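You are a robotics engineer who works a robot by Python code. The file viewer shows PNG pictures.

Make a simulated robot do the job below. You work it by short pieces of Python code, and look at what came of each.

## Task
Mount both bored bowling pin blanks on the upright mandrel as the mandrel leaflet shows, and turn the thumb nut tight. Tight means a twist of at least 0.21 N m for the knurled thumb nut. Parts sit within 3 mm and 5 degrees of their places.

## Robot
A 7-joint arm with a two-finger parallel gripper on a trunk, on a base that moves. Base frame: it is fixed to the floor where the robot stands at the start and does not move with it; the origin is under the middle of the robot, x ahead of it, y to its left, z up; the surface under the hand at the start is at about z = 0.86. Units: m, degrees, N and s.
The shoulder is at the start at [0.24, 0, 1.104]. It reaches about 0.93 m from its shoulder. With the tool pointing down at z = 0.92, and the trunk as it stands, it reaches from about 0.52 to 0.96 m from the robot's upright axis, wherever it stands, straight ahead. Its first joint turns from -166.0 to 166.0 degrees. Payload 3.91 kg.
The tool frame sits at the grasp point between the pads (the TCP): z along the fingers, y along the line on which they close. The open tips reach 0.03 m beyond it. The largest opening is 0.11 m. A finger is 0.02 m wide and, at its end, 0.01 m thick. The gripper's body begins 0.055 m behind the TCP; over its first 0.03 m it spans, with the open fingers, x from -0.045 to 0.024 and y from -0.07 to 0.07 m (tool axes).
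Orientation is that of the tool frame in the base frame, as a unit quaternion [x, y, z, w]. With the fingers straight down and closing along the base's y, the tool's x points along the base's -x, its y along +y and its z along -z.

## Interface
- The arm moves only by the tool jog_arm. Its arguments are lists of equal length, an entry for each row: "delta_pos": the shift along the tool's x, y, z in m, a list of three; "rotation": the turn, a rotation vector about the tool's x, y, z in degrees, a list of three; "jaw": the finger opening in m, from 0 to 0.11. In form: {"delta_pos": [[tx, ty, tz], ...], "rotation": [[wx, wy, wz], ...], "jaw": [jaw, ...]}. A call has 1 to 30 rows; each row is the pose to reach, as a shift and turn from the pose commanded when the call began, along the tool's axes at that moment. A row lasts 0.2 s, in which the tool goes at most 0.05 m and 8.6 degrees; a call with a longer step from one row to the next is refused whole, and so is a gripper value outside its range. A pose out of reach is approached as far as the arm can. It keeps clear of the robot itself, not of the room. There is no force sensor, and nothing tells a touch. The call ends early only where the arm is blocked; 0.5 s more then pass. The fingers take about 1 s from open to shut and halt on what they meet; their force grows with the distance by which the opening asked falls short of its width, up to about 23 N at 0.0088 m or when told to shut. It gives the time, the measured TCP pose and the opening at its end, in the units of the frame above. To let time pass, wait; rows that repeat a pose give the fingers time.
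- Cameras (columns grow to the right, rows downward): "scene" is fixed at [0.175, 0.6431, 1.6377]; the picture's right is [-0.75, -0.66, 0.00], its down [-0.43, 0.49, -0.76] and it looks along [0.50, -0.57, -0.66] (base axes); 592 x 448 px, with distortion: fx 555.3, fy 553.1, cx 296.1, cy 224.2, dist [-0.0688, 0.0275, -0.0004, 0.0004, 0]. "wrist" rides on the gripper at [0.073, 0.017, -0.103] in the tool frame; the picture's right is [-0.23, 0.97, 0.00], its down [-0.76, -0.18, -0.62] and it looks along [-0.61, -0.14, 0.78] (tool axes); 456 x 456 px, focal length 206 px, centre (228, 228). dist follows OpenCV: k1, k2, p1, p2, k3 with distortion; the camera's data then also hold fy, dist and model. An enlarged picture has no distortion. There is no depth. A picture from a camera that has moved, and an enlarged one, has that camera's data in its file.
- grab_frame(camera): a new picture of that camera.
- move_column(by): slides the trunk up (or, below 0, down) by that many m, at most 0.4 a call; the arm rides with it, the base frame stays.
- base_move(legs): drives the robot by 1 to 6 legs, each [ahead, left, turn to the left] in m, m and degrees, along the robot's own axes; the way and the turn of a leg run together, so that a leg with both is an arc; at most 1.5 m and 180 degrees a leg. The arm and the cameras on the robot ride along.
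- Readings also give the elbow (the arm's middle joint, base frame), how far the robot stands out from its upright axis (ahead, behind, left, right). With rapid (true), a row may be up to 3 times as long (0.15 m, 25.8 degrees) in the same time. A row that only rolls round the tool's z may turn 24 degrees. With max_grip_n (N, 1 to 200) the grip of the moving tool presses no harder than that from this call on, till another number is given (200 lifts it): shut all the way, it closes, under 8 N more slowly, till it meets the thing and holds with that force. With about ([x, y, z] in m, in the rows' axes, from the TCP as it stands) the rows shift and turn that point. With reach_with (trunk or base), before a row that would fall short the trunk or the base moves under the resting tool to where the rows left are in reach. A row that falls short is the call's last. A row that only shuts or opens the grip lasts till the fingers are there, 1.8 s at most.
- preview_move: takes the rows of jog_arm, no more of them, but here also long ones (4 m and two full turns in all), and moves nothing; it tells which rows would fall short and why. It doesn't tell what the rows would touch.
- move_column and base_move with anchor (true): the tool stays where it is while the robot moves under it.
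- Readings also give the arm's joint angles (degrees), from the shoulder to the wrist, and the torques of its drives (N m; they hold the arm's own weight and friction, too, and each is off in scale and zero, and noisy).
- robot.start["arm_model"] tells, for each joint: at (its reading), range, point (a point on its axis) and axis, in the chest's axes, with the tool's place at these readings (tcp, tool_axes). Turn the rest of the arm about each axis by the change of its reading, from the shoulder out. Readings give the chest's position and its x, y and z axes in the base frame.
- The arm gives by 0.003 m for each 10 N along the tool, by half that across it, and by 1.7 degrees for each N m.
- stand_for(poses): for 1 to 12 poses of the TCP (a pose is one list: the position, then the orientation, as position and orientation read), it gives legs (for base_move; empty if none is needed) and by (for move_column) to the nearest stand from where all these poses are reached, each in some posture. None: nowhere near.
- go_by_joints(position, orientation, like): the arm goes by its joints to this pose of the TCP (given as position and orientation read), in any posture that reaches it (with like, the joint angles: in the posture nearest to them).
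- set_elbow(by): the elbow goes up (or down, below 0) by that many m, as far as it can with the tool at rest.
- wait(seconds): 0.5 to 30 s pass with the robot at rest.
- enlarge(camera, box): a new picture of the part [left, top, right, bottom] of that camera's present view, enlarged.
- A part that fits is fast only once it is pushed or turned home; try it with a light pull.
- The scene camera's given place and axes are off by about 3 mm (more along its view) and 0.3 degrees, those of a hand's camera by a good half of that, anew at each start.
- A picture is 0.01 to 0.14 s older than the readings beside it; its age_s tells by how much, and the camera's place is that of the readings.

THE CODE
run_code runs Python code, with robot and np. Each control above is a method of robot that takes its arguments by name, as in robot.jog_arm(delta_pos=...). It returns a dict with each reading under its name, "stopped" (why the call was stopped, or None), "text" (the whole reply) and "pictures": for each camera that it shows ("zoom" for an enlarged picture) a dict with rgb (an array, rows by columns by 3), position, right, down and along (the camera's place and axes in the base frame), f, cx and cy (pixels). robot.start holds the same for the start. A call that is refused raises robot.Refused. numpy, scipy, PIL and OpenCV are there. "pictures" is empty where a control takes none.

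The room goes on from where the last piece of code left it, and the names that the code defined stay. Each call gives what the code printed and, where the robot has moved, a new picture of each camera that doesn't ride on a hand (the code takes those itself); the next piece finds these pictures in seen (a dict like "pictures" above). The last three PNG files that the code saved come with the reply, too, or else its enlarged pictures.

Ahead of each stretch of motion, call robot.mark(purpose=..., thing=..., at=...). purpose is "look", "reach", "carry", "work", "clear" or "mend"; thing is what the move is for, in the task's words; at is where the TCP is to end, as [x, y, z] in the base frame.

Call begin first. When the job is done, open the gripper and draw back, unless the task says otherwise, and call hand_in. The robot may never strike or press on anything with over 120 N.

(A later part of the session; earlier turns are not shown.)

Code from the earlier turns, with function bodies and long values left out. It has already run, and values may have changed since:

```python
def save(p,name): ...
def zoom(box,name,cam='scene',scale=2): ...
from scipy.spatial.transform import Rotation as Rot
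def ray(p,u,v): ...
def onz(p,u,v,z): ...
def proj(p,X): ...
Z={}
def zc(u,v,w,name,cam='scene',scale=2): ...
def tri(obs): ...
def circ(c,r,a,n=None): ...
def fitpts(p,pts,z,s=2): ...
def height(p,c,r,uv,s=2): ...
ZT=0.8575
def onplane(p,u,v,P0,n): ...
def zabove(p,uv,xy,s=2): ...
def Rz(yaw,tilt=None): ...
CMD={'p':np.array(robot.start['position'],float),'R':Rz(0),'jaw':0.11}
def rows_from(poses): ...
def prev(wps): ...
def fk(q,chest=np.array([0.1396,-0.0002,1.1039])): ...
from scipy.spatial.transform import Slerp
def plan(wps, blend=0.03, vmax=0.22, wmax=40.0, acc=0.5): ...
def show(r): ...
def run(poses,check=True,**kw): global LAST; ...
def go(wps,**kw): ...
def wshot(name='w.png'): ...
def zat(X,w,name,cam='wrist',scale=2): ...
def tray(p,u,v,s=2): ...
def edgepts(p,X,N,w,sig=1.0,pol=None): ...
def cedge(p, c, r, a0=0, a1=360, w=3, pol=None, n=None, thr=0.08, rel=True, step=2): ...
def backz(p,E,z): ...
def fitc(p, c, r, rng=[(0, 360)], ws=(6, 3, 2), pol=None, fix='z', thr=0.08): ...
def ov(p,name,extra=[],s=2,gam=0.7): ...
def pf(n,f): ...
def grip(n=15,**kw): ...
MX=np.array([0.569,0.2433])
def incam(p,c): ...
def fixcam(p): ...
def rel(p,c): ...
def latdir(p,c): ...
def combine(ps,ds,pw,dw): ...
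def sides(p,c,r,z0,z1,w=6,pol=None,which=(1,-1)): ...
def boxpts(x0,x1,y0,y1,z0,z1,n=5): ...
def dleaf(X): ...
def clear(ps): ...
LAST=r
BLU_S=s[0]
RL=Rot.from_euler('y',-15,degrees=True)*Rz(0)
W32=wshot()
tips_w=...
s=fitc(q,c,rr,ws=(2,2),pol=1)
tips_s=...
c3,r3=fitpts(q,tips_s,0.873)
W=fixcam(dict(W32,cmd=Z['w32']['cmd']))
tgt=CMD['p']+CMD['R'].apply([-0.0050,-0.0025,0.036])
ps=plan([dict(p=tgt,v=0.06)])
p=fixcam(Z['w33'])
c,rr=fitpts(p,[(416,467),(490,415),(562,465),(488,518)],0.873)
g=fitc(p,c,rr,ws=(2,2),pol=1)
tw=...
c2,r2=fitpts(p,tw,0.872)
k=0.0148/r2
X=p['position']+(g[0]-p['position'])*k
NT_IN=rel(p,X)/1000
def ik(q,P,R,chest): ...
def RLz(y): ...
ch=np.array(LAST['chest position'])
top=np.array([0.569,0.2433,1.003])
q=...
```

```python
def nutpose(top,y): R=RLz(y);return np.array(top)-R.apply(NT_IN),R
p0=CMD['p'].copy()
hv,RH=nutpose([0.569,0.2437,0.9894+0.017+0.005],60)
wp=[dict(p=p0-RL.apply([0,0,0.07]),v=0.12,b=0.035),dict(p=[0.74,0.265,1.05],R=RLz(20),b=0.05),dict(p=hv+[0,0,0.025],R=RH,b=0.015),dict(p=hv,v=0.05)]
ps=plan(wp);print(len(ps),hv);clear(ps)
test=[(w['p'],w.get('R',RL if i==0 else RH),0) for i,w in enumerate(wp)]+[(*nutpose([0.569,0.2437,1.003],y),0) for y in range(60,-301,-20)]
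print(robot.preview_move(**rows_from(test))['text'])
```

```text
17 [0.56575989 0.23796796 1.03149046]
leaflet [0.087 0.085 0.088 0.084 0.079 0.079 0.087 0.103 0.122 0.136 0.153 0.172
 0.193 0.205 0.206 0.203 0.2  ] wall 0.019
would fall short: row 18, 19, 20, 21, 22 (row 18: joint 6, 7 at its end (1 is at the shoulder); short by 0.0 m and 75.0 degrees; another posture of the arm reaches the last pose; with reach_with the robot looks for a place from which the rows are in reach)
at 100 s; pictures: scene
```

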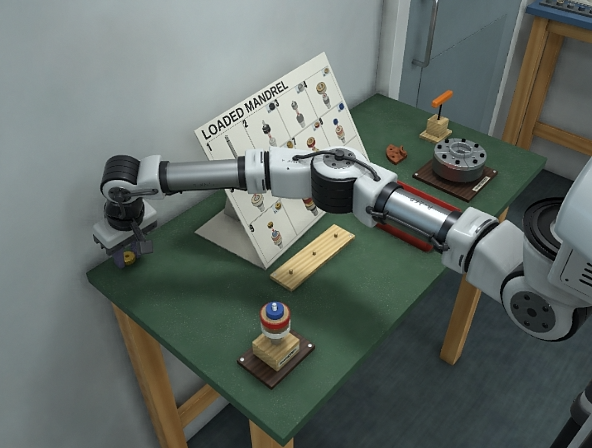

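```python
def rows_from(poses):
    dp=[];ro=[];jw=[];pr=np.zeros(3)
    for p,R,j in poses:
        dp.append([float(x) for x in CMD['R'].inv().apply(np.array(p)-CMD['p'])])
        v=(CMD['R'].inv()*R).as_rotvec(degrees=True);n=np.linalg.norm(v)
        if n>1e-6:
            v=min([v,v*(1-360/n),v*(1+360/n)],key=lambda a:np.linalg.norm(a-pr))
        pr=v;ro.append([float(x) for x in v]);jw.append(float(j))
    return dict(delta_pos=dp,rotation=ro,jaw=jw)
print(robot.preview_move(**rows_from(test))['text'])
```

```text
would fall short: row 22, 23 (row 22: joint 2, 7 at its end (1 is at the shoulder); short by 0.002 m and 4.0 degrees; another posture of the arm reaches the last pose; with reach_with the robot looks for a place from which the rows are in reach)
at 100 s; pictures: scene
```

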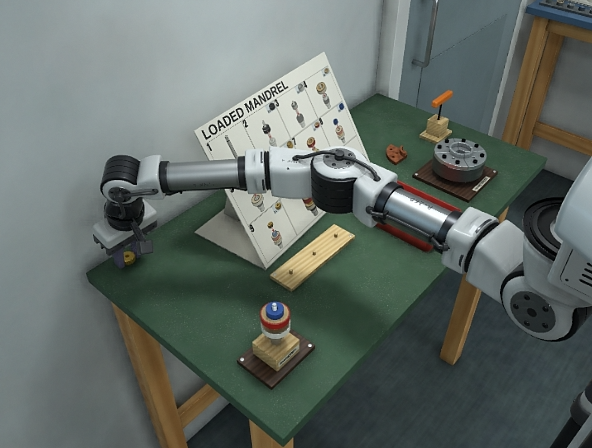

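```python
robot.mark(purpose='carry',thing='knurled thumb nut',at=[float(hv[0]),float(hv[1]),1.024])
r=run(ps)
Z['w34']=zat([*MX,0.995],100,'a.png')
Z['s34']=zat([*MX,0.992],60,'c.png','scene')
```

```text
t 103.5 pos [0.563, 0.239, 1.032] err mm [-2.8  1.   0.5] rot err [ 0.04 -0.1  -0.1 ] gap 0.0289 stopped None
  q [42.4, 96.9, -69.1, 133.0, -78.8, 87.5, -146.9] tau [-0.25, 11.91, 6.94, -2.84, -0.23, -0.45, 0.27] elbow [0.5241, -0.161, 1.1568] chest [0.1401, 0.0538, 1.099]
at 104 s; pictures: scene, a.png, c.png
```

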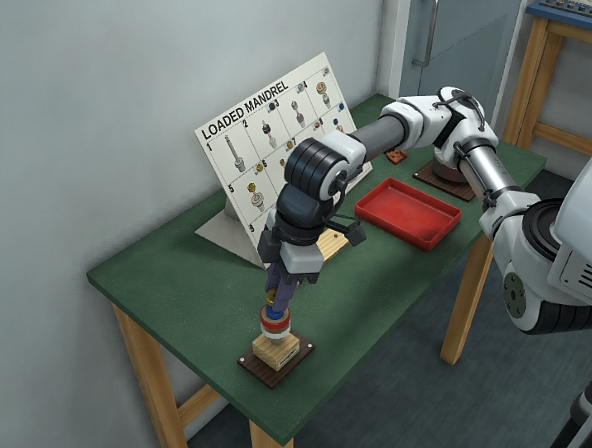

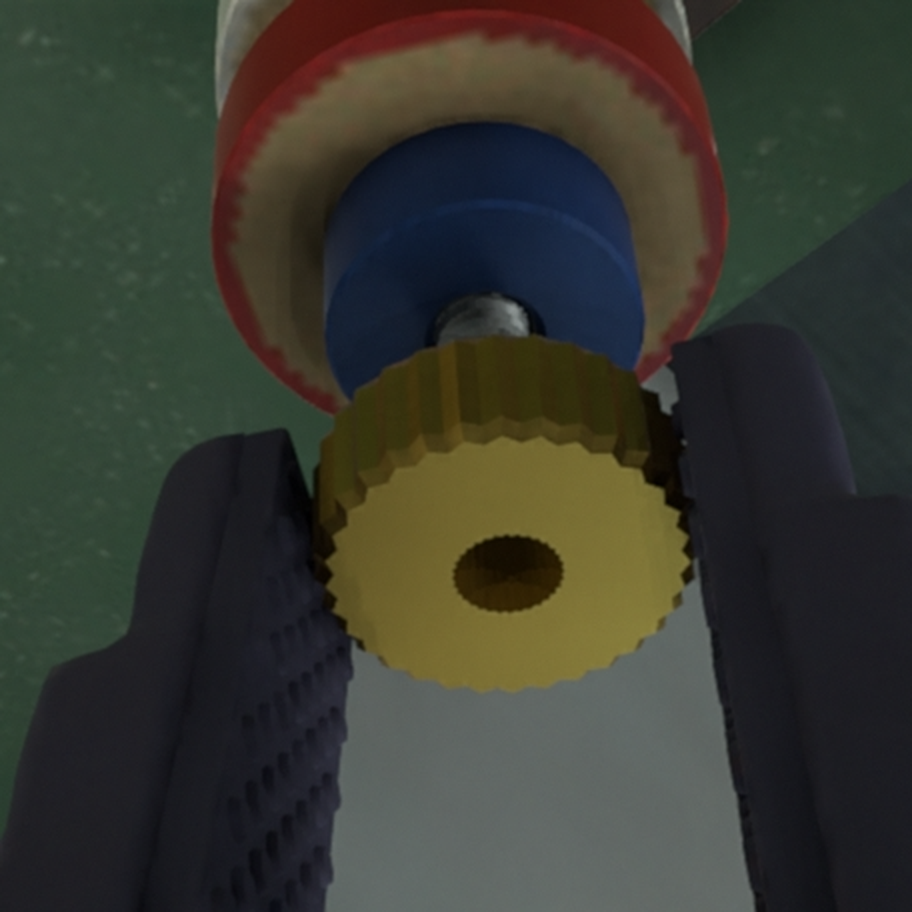

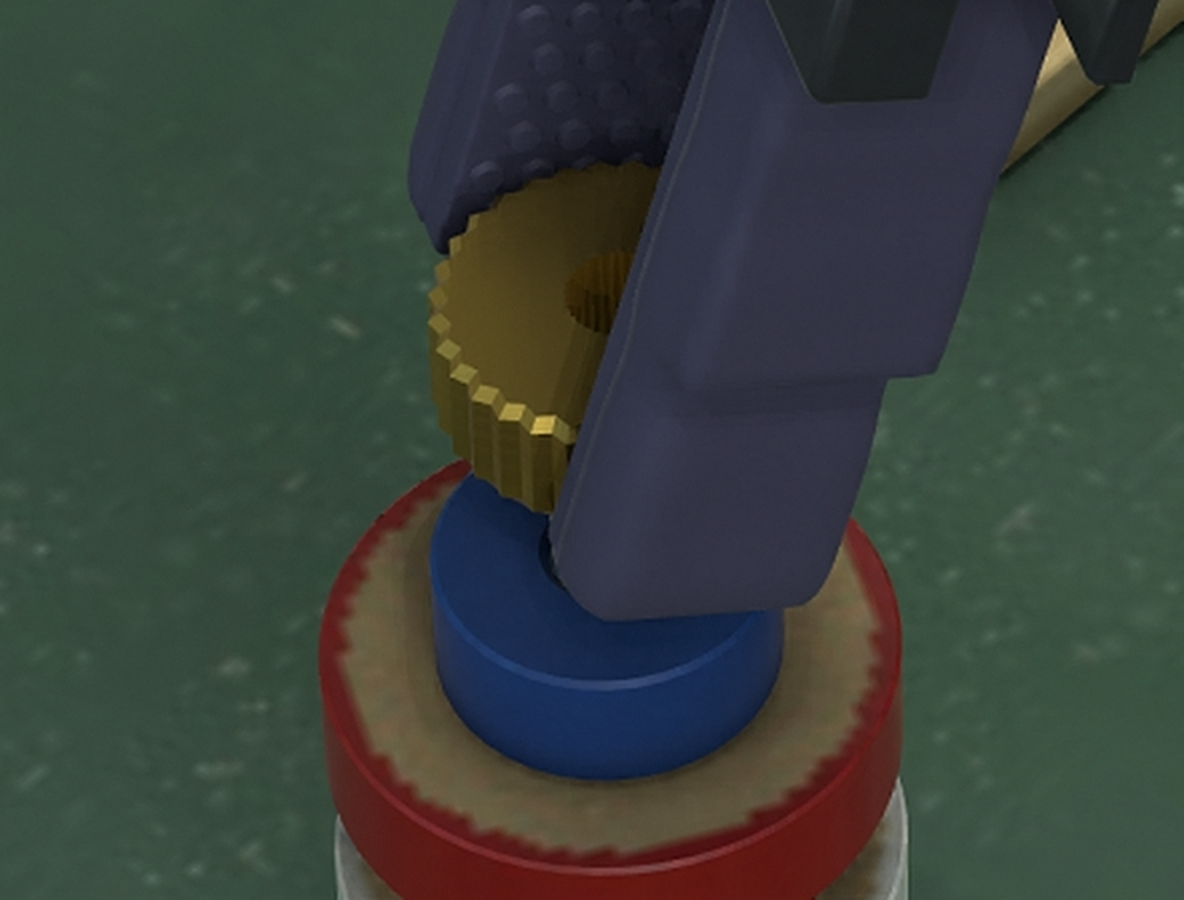

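```python
p=Z['s34']
c,rr=fitpts(p,[(565,295),(585,261),(615,251),(580,324),(603,333)],1.0114);g=fitc(p,c,0.00422,[(-170,-10)],ws=(2,2),fix='zr',pol=1);pf('s bore',g)
c3,r3=fitpts(p,[(428,297),(429,324),(435,352),(450,378),(472,402),(498,420),(530,433),(434,268),(449,240),(470,214),(498,196),(533,180),(562,170),(597,164)],1.0104);print(c3,r3*2)
SB=g[0]
ov(p,'c.png')
p=fixcam(Z['w34'])
c0=CMD['p']+CMD['R'].apply(NT_IN);g=fitc(p,c0,0.00416,ws=(3,2),pol=1,fix='z');pf('bore',g);print(rel(p,g[0]),NT_IN)
c,rr=fitpts(p,[(325,330),(484,199),(644,330),(345,395),(636,372)],0.9792);h=fitc(p,c,0.014,[(-120,105)],ws=(3,2),fix='r');pf('blue',h)
c,rr=fitpts(p,[(211,235),(470,11),(728,225),(300,395),(680,345)],0.9673);h2=fitc(p,c,0.0233,[(-140,125)],ws=(3,2),fix='r');pf('red',h2)
ov(p,'a.png')
# rod against blue, from the earlier view
pw=fixcam(Z['w31']);ct,rr=fitpts(pw,[(394,540),(437,499),(480,540),(437,581)],0.9881);print('tip in w31',ct,rr*2)
ps_=Z['s31'];ct2,rr=fitpts(ps_,[(542,293),(580,265),(618,293),(580,322)],0.9894);print('tip in s31',ct2,rr*2)
dr=combine(ps_,ct2-BLU_S,pw,ct-np.array([0.57028,0.24592,0]));print('rod-blue',dr*1000)
e=combine(Z['s34'],ct2-SB,p,h[0]+[*dr,0]-g[0]);print(e*1000,(ct2-SB)*1000,(h[0]-g[0])*1000)
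zn=zoom([270,203,300,225],'b.png')
```

```text
s bore [ 566.45  242.83 1011.4 ] D 8.44 res 0.028 77
[0.56672717 0.24311206 1.0104    ] 0.02921005998576913
bore [ 569.01  243.72 1011.4 ] D 8.21 res 0.02 180
[-1.18  0.06 21.12] [-1.160e-03  6.000e-05  2.111e-02]
blue [571.78 246.92 978.38] D 28.0 res 0.024 102
red [571.55 245.67 967.76] D 46.6 res 0.032 124
tip in w31 [0.57064085 0.24631471 0.9881    ] 0.0058927934843711555
tip in s31 [0.56885411 0.2433751  0.9894    ] 0.005933296759898334
rod-blue [0.2946204  0.06931024]
[1.55667244 1.40652385] [  2.401487     0.54927294 -22.        ] [  2.77019656   3.20467855 -33.01629087]
at 104 s; pictures: c.png, a.png, b.png
```

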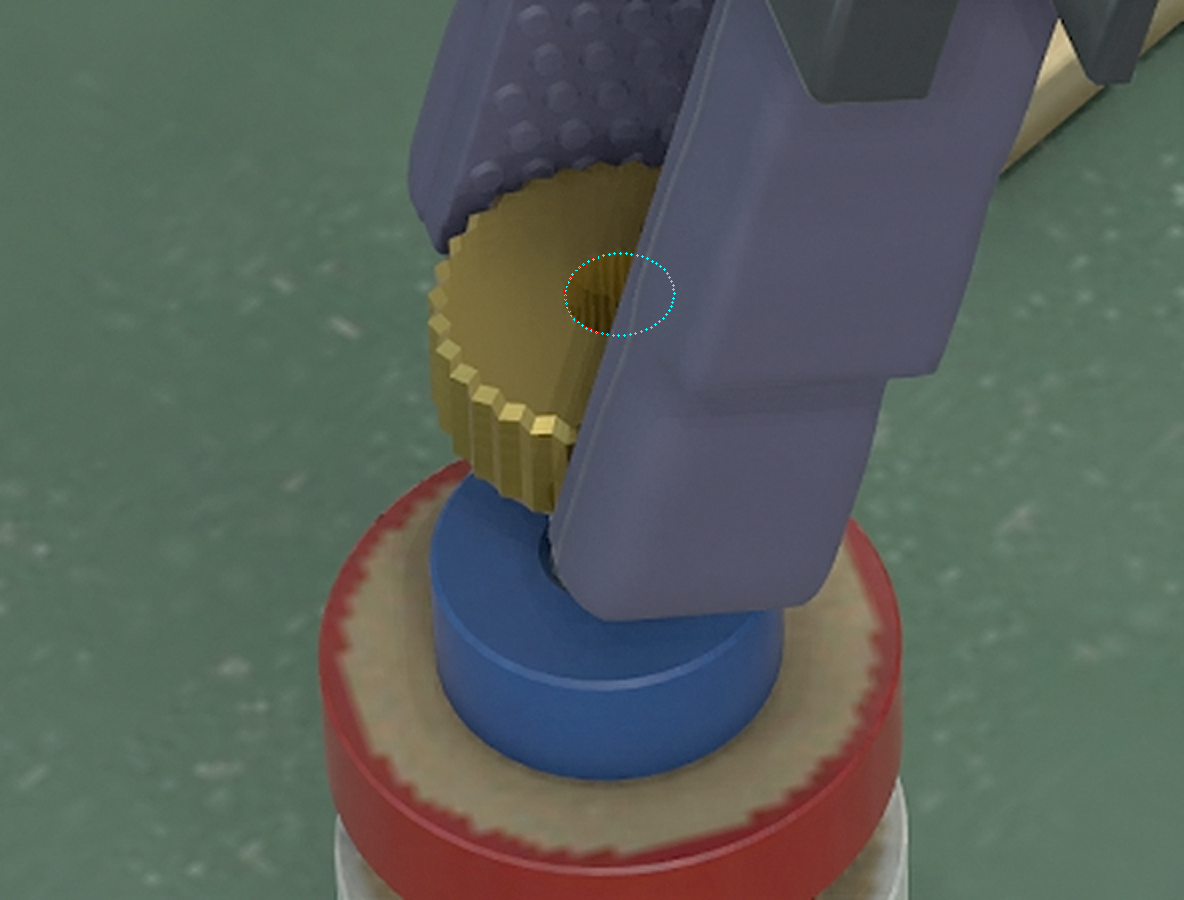

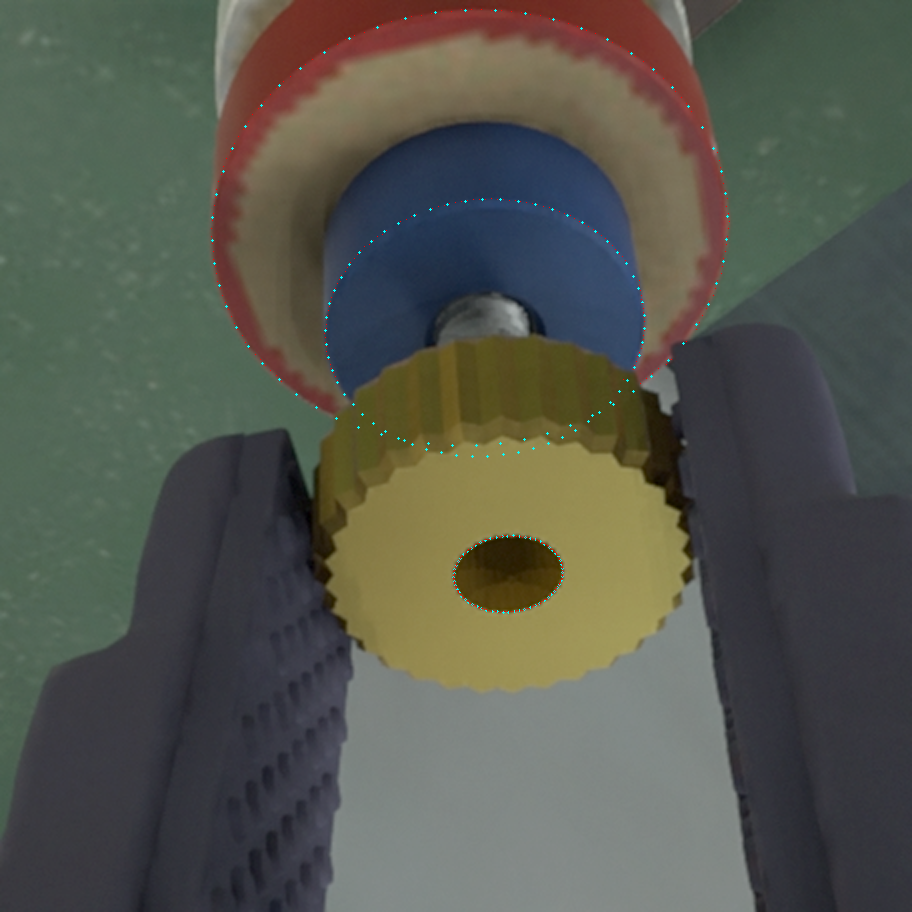

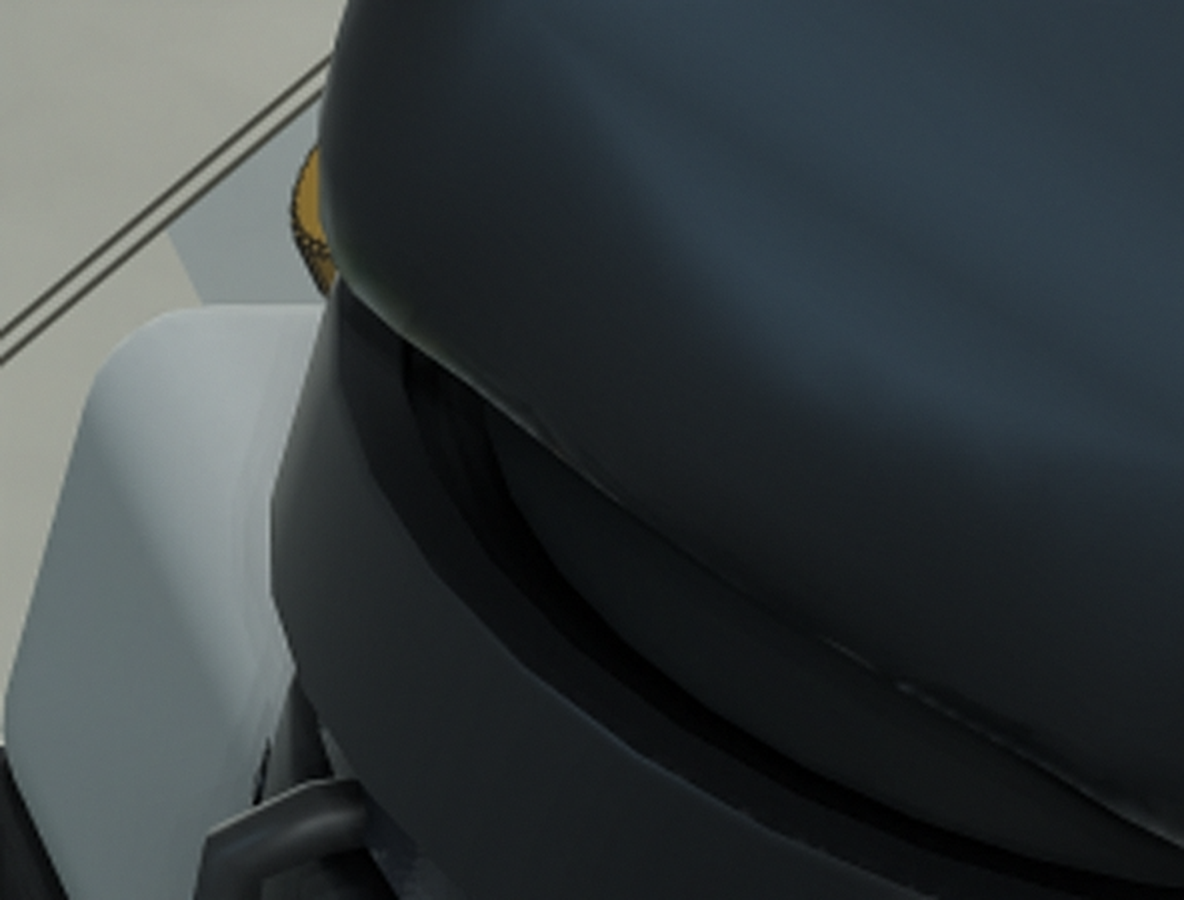

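```python
NT=NT_IN-[0,0,0.0016]
top=CMD['p']+CMD['R'].apply(NT)+[0.00145,0.0013,0]
def npose(top,y): R=RLz(y);return np.array(top)-R.apply(NT),R
a=npose(top-[0,0,0.002],60)[0];top=top-[0,0,0.008];b=npose(top,60)[0]
r=go([dict(p=a,v=0.012,b=0.001),dict(p=b,v=0.008)])
Z['w35']=zat([*MX,0.99],100,'a.png')
Z['s35']=zat([*MX,0.992],60,'c.png','scene')
def nut_s(p,z,rng=[(-170,-10)],w=8):
    g=fitc(p,[*ct2[:2],z],0.00422,rng,ws=(w,3,2),fix='zr',pol=1)
    d=g[0][:2]-ct2[:2];l=latdir(p,g[0]);rg=g[0]-p['position'];h=np.linalg.norm(rg[:2])
    zz=z+(d@rg[:2]/h)*(-rg[2]/h)
    print('scene: nut top z',round(zz*1000,2),'lateral',round(d@l*1000,2),'res',round(g[2],3),g[3]);return zz
nut_s(Z['s35'],1.0025);print(top)
```

```text
t 104.7 pos [0.5659, 0.2394, 1.0241] err mm [-1.3  0.1  0.6] rot err [ 0.04 -0.1  -0.1 ] gap 0.0289 stopped None
  q [42.2, 96.4, -70.4, 133.1, -80.0, 87.0, -146.8] tau [0.12, 12.42, 7.57, -2.41, -0.21, -0.43, 0.26] elbow [0.5247, -0.1619, 1.151] chest [0.1402, 0.0538, 1.0989]
scene: nut top z 1001.89 lateral 0.11 res 0.023 71
[0.57024294 0.24464137 1.00494548]
at 105 s; pictures: scene, a.png, c.png
```

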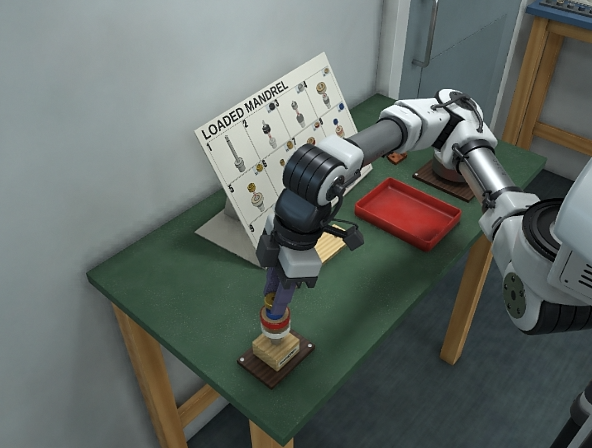

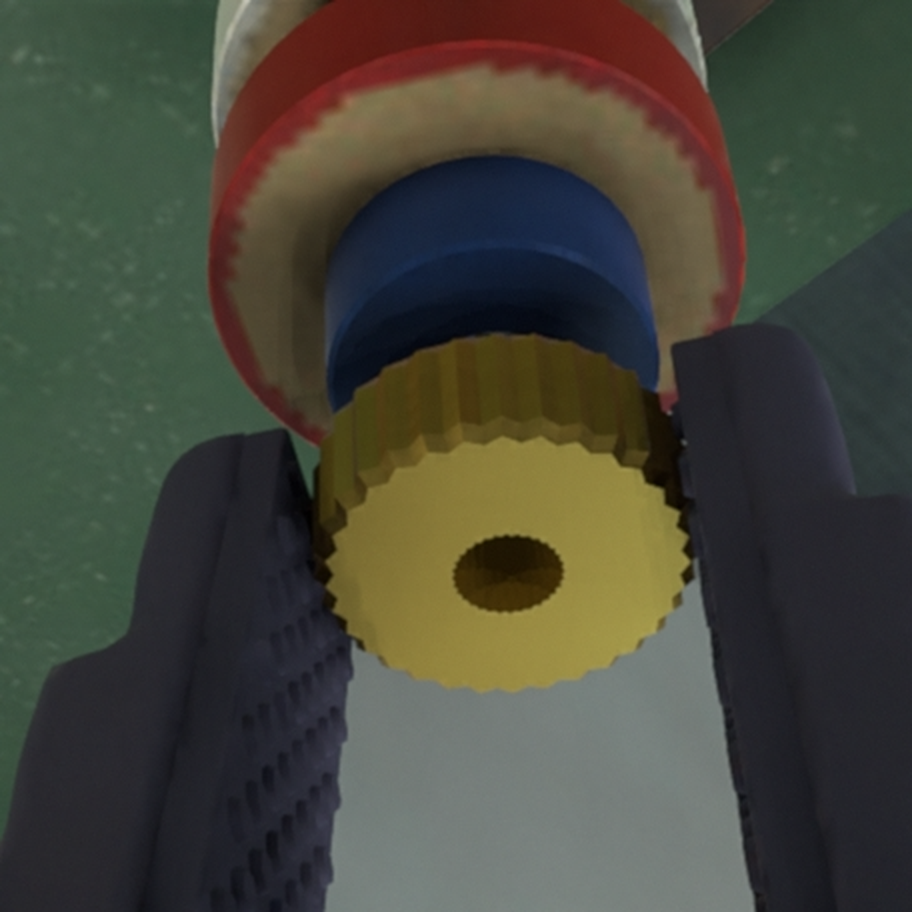

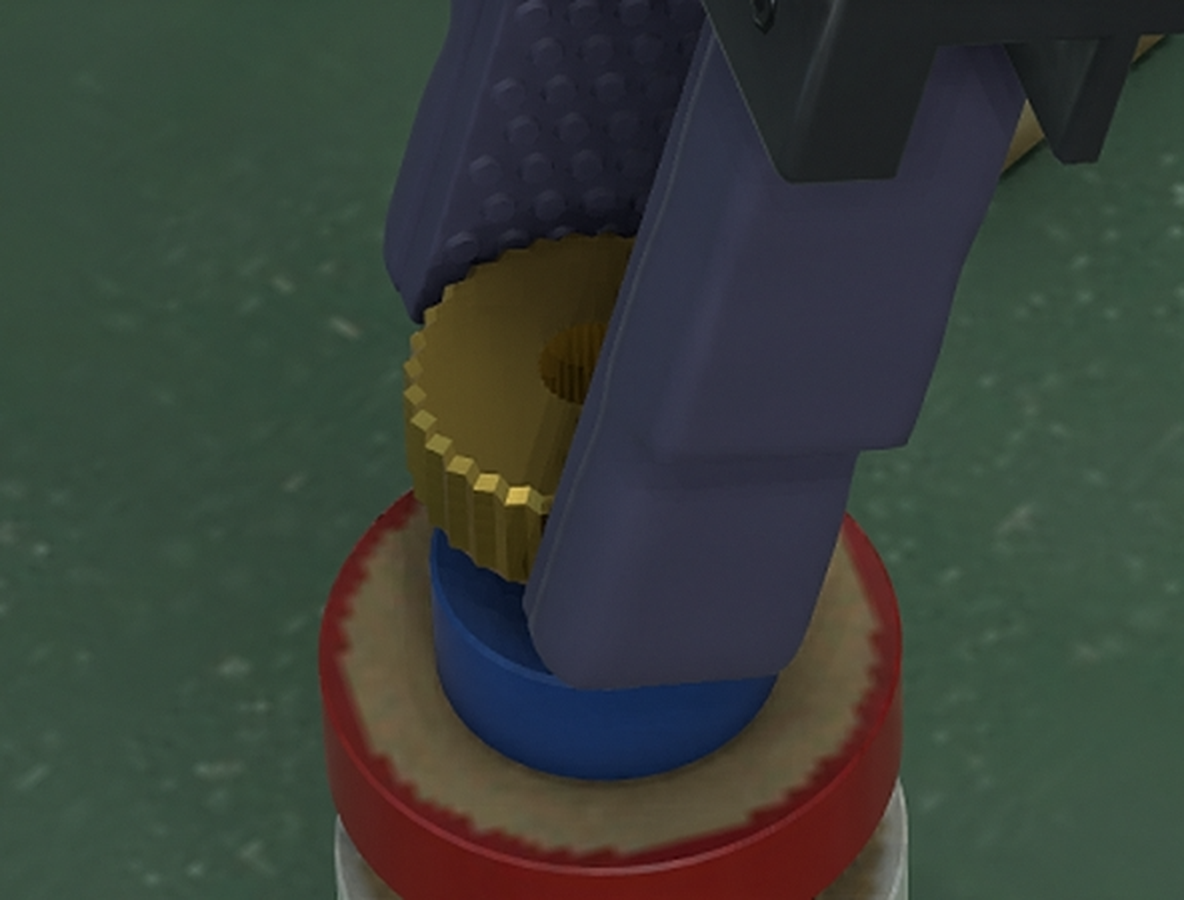

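```python
top=top-[0,0,0.003]
r=go([dict(p=npose(top,60)[0],v=0.008)])
Z['w36']=zat([*MX,0.99],100,'a.png')
Z['s36']=zat([*MX,0.992],60,'c.png','scene')
nut_s(Z['s36'],0.9998)
def nut_w(pz):
    p=fixcam(pz);c0=pz['cmd'][0]+pz['cmd'][1].apply(NT_IN);g=fitc(p,c0,0.00412,ws=(10,4,2),pol=1,fix='zr');print('wrist: nut in hand',rel(p,g[0]),round(g[2],3))
nut_w(Z['w35']);nut_w(Z['w36'])
```

```text
t 105.3 pos [0.5644, 0.2405, 1.0224] err mm [-2.8  1.2  1.9] rot err [ 0.04 -0.1  -0.1 ] gap 0.0289 stopped None
  q [42.3, 96.3, -70.7, 133.2, -80.2, 86.8, -146.9] tau [1.14, 11.63, 5.52, -2.83, -0.41, -0.03, 0.14] elbow [0.5248, -0.1611, 1.1493] chest [0.1398, 0.0539, 1.0991]
scene: nut top z 1000.13 lateral 0.07 res 0.027 74
wrist: nut in hand [-1.18  0.06 21.12] 0.018
wrist: nut in hand [-1.04  0.09 21.08] 0.03
at 105 s; pictures: scene, a.png, c.png
```

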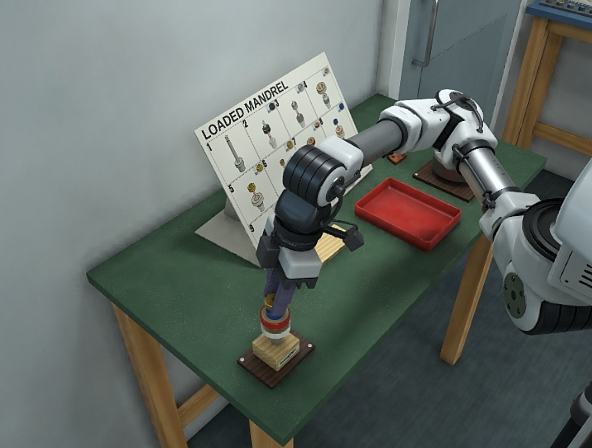

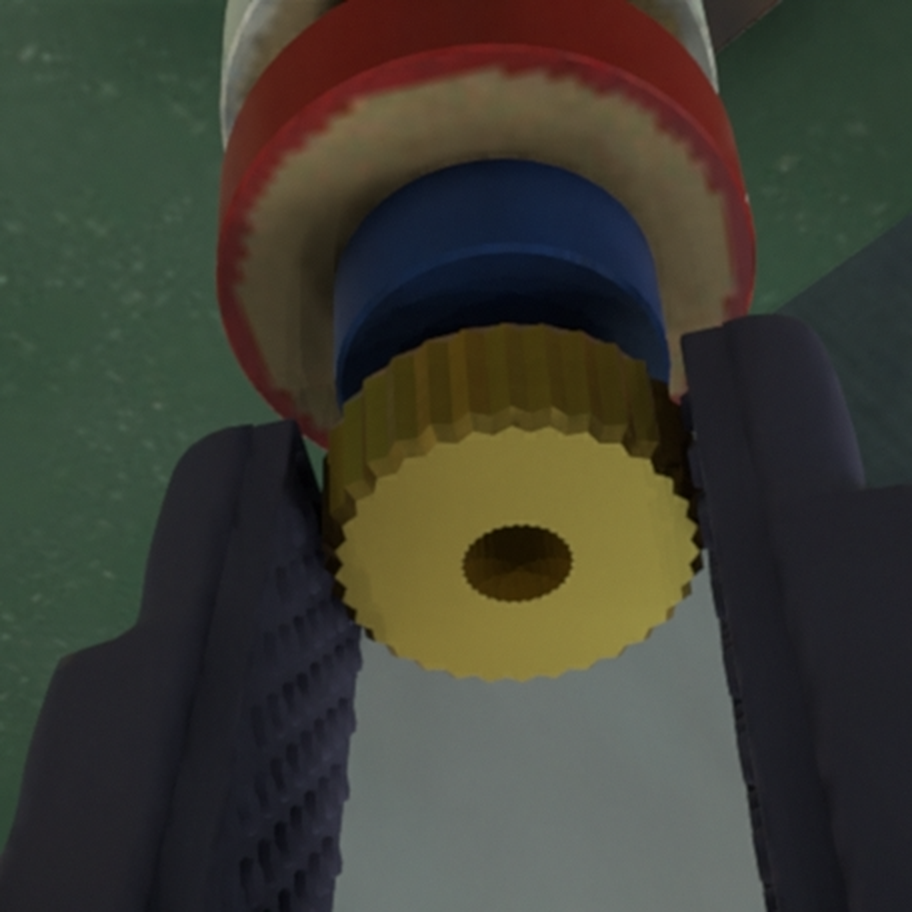

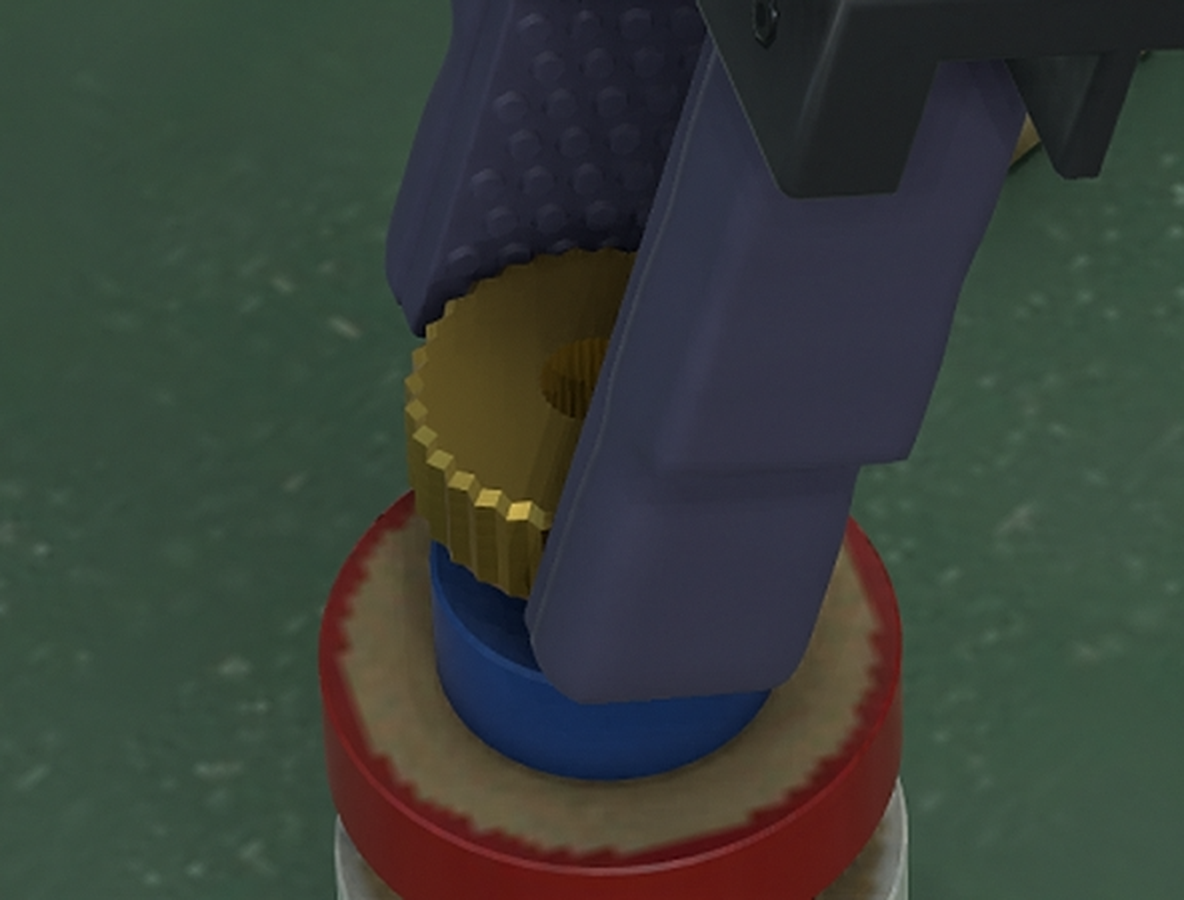

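```python
robot.mark(purpose='work',thing='knurled thumb nut',at=[float(top[0]),float(top[1]),1.02])
def cone(top,y0,y1,feed):
    n=int(np.ceil(abs(y1-y0)/7.8))+1
    w=np.ones(n);w[0]=w[-1]=0.5;s=np.cumsum(w)/w.sum()
    return [(*npose(top-[0,0,feed*t],y0+(y1-y0)*t),0.0) for t in s]
r=run(cone(top,60,-90,0.0006));top=top-[0,0,0.0006]
Z['w37']=zat([*MX,0.99],100,'a.png')
Z['s37']=zat([*MX,0.992],60,'c.png','scene')
nut_w(Z['w37']);nut_s(Z['s37'],0.9998,[(-180,0)])
```

```text
t 109.9 pos [0.5691, 0.252, 1.0215] err mm [-1.1  1.2  1.6] rot err [ 0.3  -0.07  0.09] gap 0.0289 stopped None
  q [25.4, 111.8, -83.7, 118.5, -67.2, 99.7, 3.2] tau [1.56, 13.43, 5.88, -3.57, -0.28, 0.64, 0.23] elbow [0.554, -0.055, 1.2383] chest [0.141, 0.0553, 1.1012]
wrist: nut in hand [-0.97  0.07 21.06] 0.019
scene: nut top z 999.62 lateral 0.11 res 0.025 59
at 110 s; pictures: scene, a.png, c.png
```

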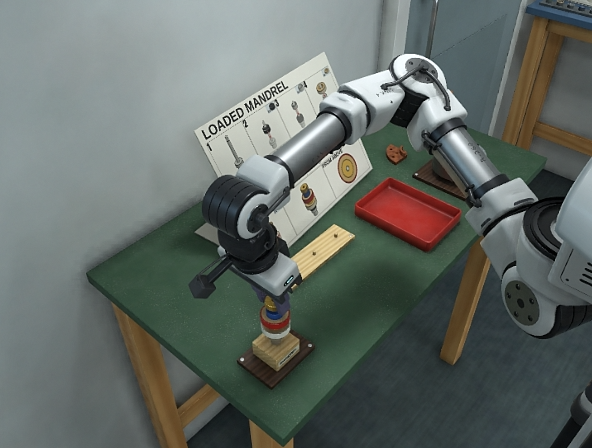

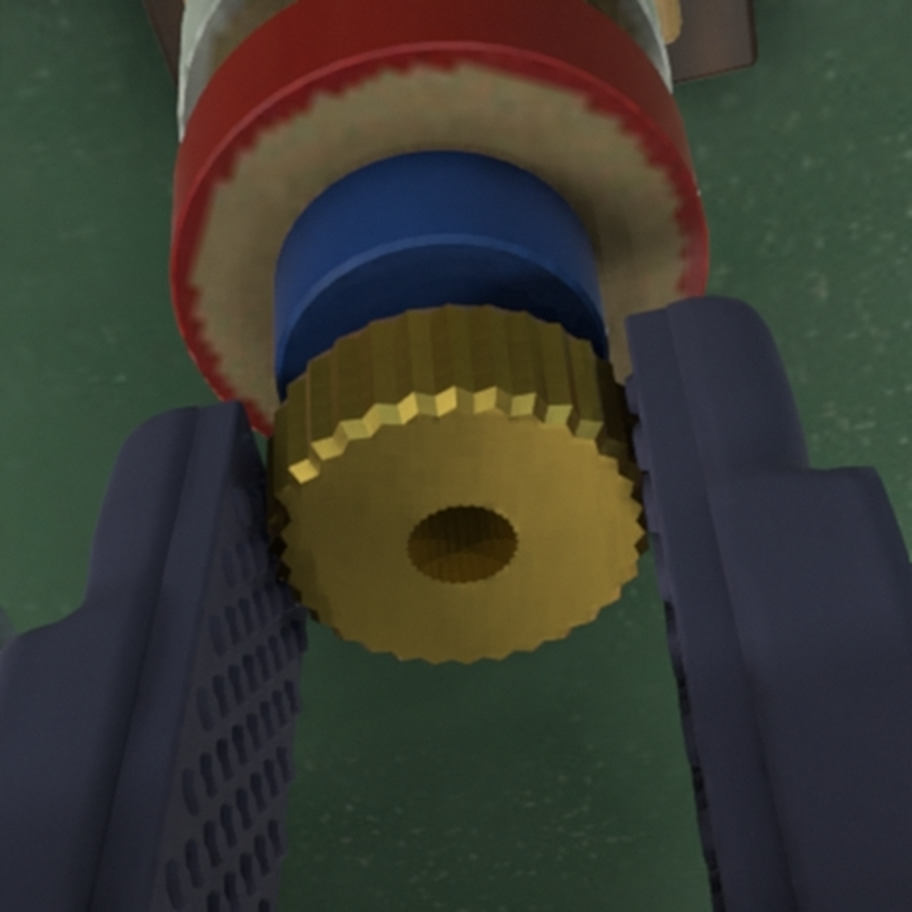

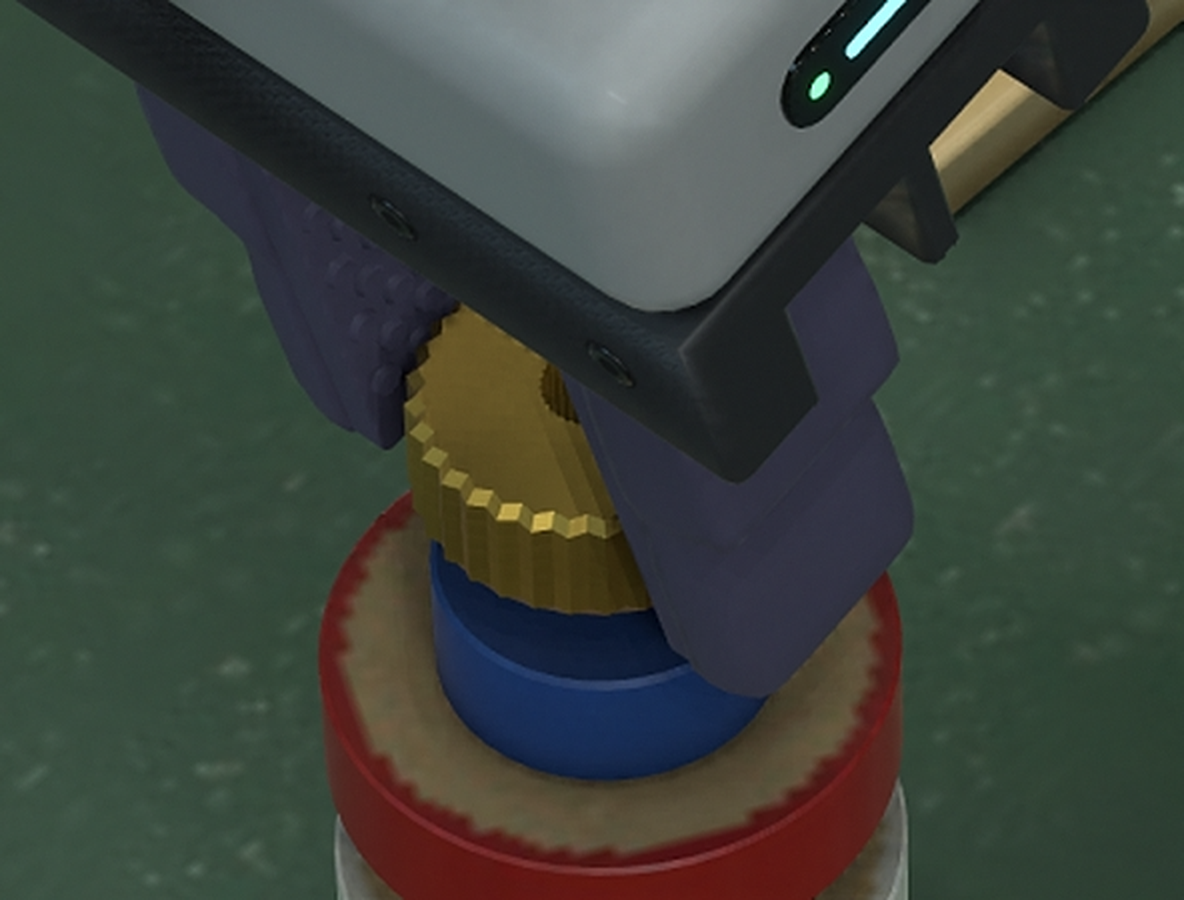

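```python
r=run(cone(top,-90,-235,0.0002));top=top-[0,0,0.0002]
Z['s38']=zat([*MX,0.992],60,'b.png','scene')
Z['w38']=zat([*MX,0.99],100,'a.png');nut_w(Z['w38'])
r=go([dict(p=CMD['p']+[0,0,0.003],v=0.01)])
Z['w39']=zat([*MX,0.99],100,'a.png')
Z['s39']=zat([*MX,0.992],60,'c.png','scene')
nut_w(Z['w39'])
```

```text
t 114.4 pos [0.5722, 0.2402, 1.0211] err mm [-1.6  0.6  1.4] rot err [ 0.17 -0.05 -0.16] gap 0.0289 stopped None
  q [43.5, 109.0, -80.5, 122.8, -58.1, 76.5, 134.0] tau [0.39, 12.65, 6.19, -2.96, 0.03, -0.04, 0.25] elbow [0.5071, -0.1526, 1.2206] chest [0.1396, 0.0535, 1.1008]
wrist: nut in hand [-0.95  0.08 21.05] 0.044
t 114.9 pos [0.5722, 0.2402, 1.0211] err mm [-1.6  0.6 -1.6] rot err [ 0.23  0.06 -0.21] gap 0.0289 stopped None
  q [43.6, 109.1, -80.5, 122.8, -58.1, 76.6, 134.0] tau [0.19, 13.16, 8.39, -3.49, 0.22, -0.03, 0.26] elbow [0.5105, -0.1557, 1.2236] chest [0.1397, 0.0537, 1.1007]
wrist: nut in hand [-0.98  0.06 21.06] 0.067
at 115 s; pictures: scene, b.png, a.png, c.png
```

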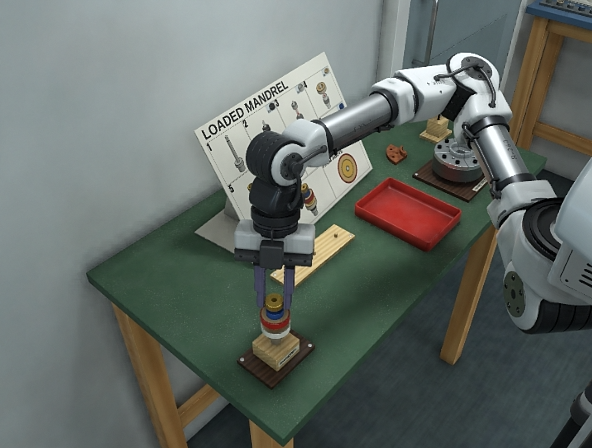

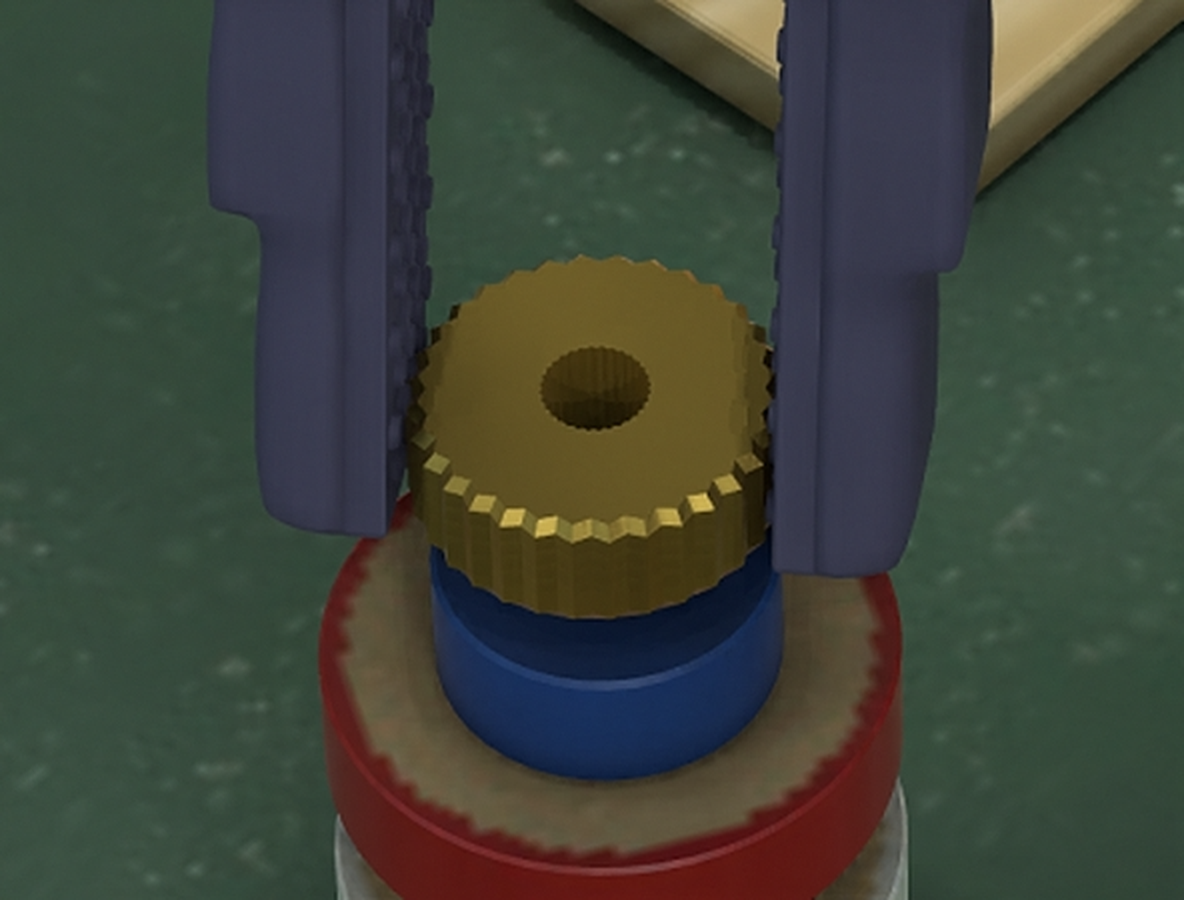

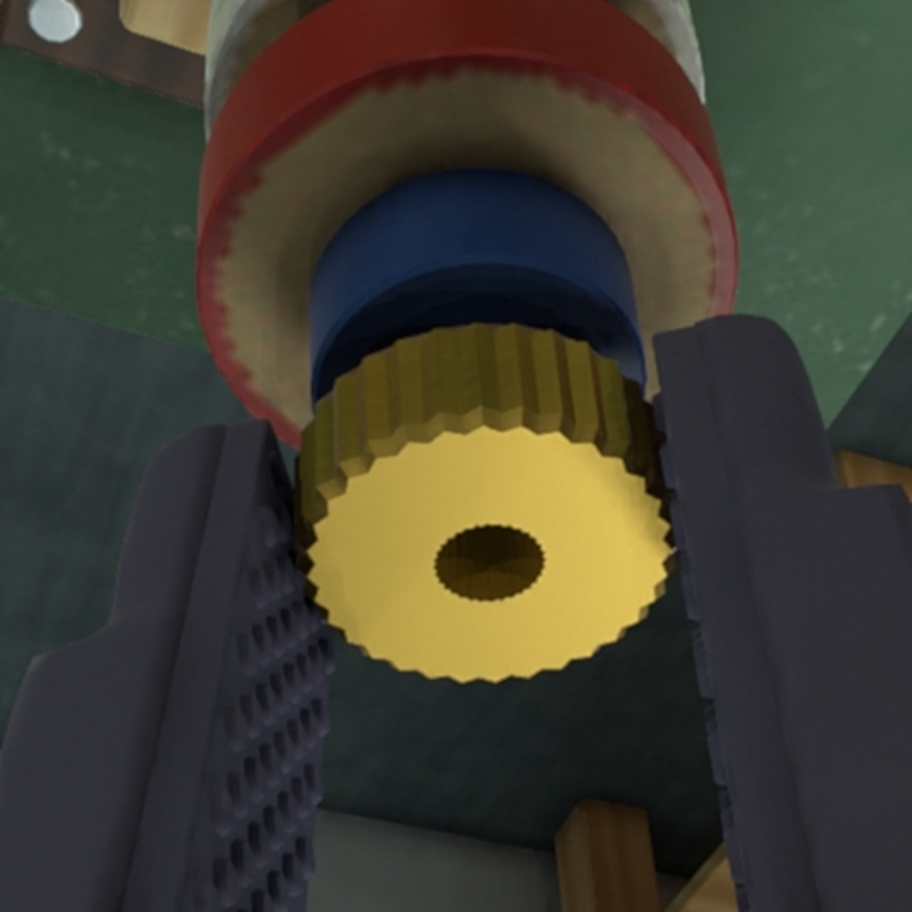

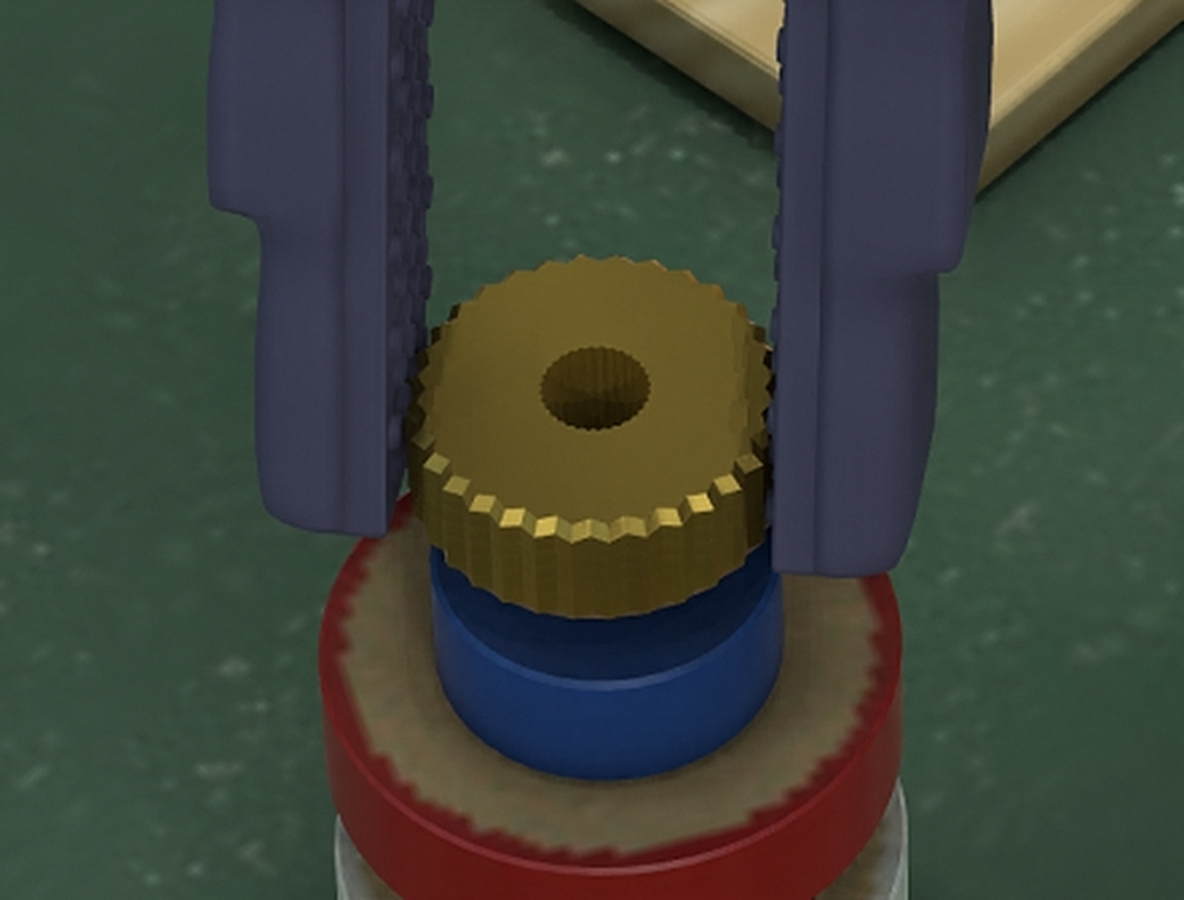

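```python
print(nut_s(Z['s39'],0.999,[(0,360)]))
AX=np.array([top[0],top[1]]);zc0=1.0212
def roll(y0,y1,z0,z1,jaw,rate=22.):
    n=int(np.ceil(abs(y1-y0)/rate))+1
    w=np.ones(n);w[0]=w[-1]=0.5;s=np.cumsum(w)/w.sum()
    return [(np.array([*AX,z0+(z1-z0)*t]),Rz(y0+(y1-y0)*t),jaw) for t in s]
robot.mark(purpose='work',thing='knurled thumb nut',at=[float(AX[0]),float(AX[1]),zc0])
ps=[(CMD['p'].copy(),CMD['R'],0.04)]
sl=Slerp([0,1],Rot.concatenate([CMD['R'],Rz(-235)]))
for t in (0.5,1): ps.append((CMD['p']+(np.array([*AX,zc0])-CMD['p'])*t,sl(t),0.04))
run(ps)
r=run(roll(-235,75,zc0,zc0,0.04))
print(r['text'])
Z['w40']=zat([*MX,0.997],76,'a.png')
p=fixcam(Z['w40'])
g=fitc(p,[*AX,0.9997],0.00415,ws=(14,6,3,2),pol=1,fix='zr');pf('bore',g);print(rel(p,g[0]))
g=fitc(p,g[0],0.00415,ws=(2,2),pol=1,fix='z');pf('bore',g)
ov(p,'a.png')
Z['s40']=zat([*MX,0.992],60,'c.png','scene')
```

```text
scene: nut top z 999.13 lateral 0.08 res 0.032 180
0.9991267283403252
t 116.4 pos [0.5687, 0.2452, 1.0213] err mm [-1.5  0.6  0.1] rot err [ 0.3  -0.16  0.23] gap 0.0399 stopped None
  q [36.2, 110.3, -79.5, 124.4, -67.6, 86.5, 144.1] tau [0.37, 12.0, 7.33, -3.32, 0.07, -0.17, 0.18] elbow [0.5309, -0.1133, 1.2314] chest [0.1402, 0.0556, 1.1021]
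t 120.0 pos [0.5687, 0.2442, 1.022] err mm [-1.5 -0.4  0.8] rot err [ 0.32 -0.04  0.46] gap 0.0399 stopped None
  q [32.3, 95.0, -71.8, 124.2, -75.5, 101.7, -161.3] tau [-0.24, 13.24, 7.74, -1.87, -0.04, 0.01, 0.2] elbow [0.5622, -0.1075, 1.1436] chest [0.1397, 0.0539, 1.1021]
clock: 120.0
position: [0.5687, 0.2442, 1.022]
orientation: [-0.612, 0.791, 0.002, 0.002]
finger_gap: 0.0399
joint angles: [32.3, 95.0, -71.8, 124.2, -75.5, 101.7, -161.3]
joint torques: [-0.24, 13.24, 7.74, -1.87, -0.04, 0.01, 0.2]
elbow: [0.5622, -0.1075, 1.1436]
joints allow a turn about the tool's z of: [340.0, -10.0]
trunk travel left (down, up): [-0.616, 0.066]
robot x, y, heading: [-0.0028, 0.0549, -0.3]
stands out: [0.641, 0.34, 0.34, 0.34]
chest position: [0.1397, 0.0539, 1.1021]
chest axes: [[1.0, -0.0009, -0.0001], [0.0009, 1.0, 0.0], [0.0001, 0.0, 1.0]]
bore [569.42 246.14 999.7 ] D 8.3 res 0.046 180
[-1.23  1.18 21.5 ]
bore [569.42 246.14 999.7 ] D 8.38 res 0.03 180
at 120 s; pictures: scene, a.png, c.png
```

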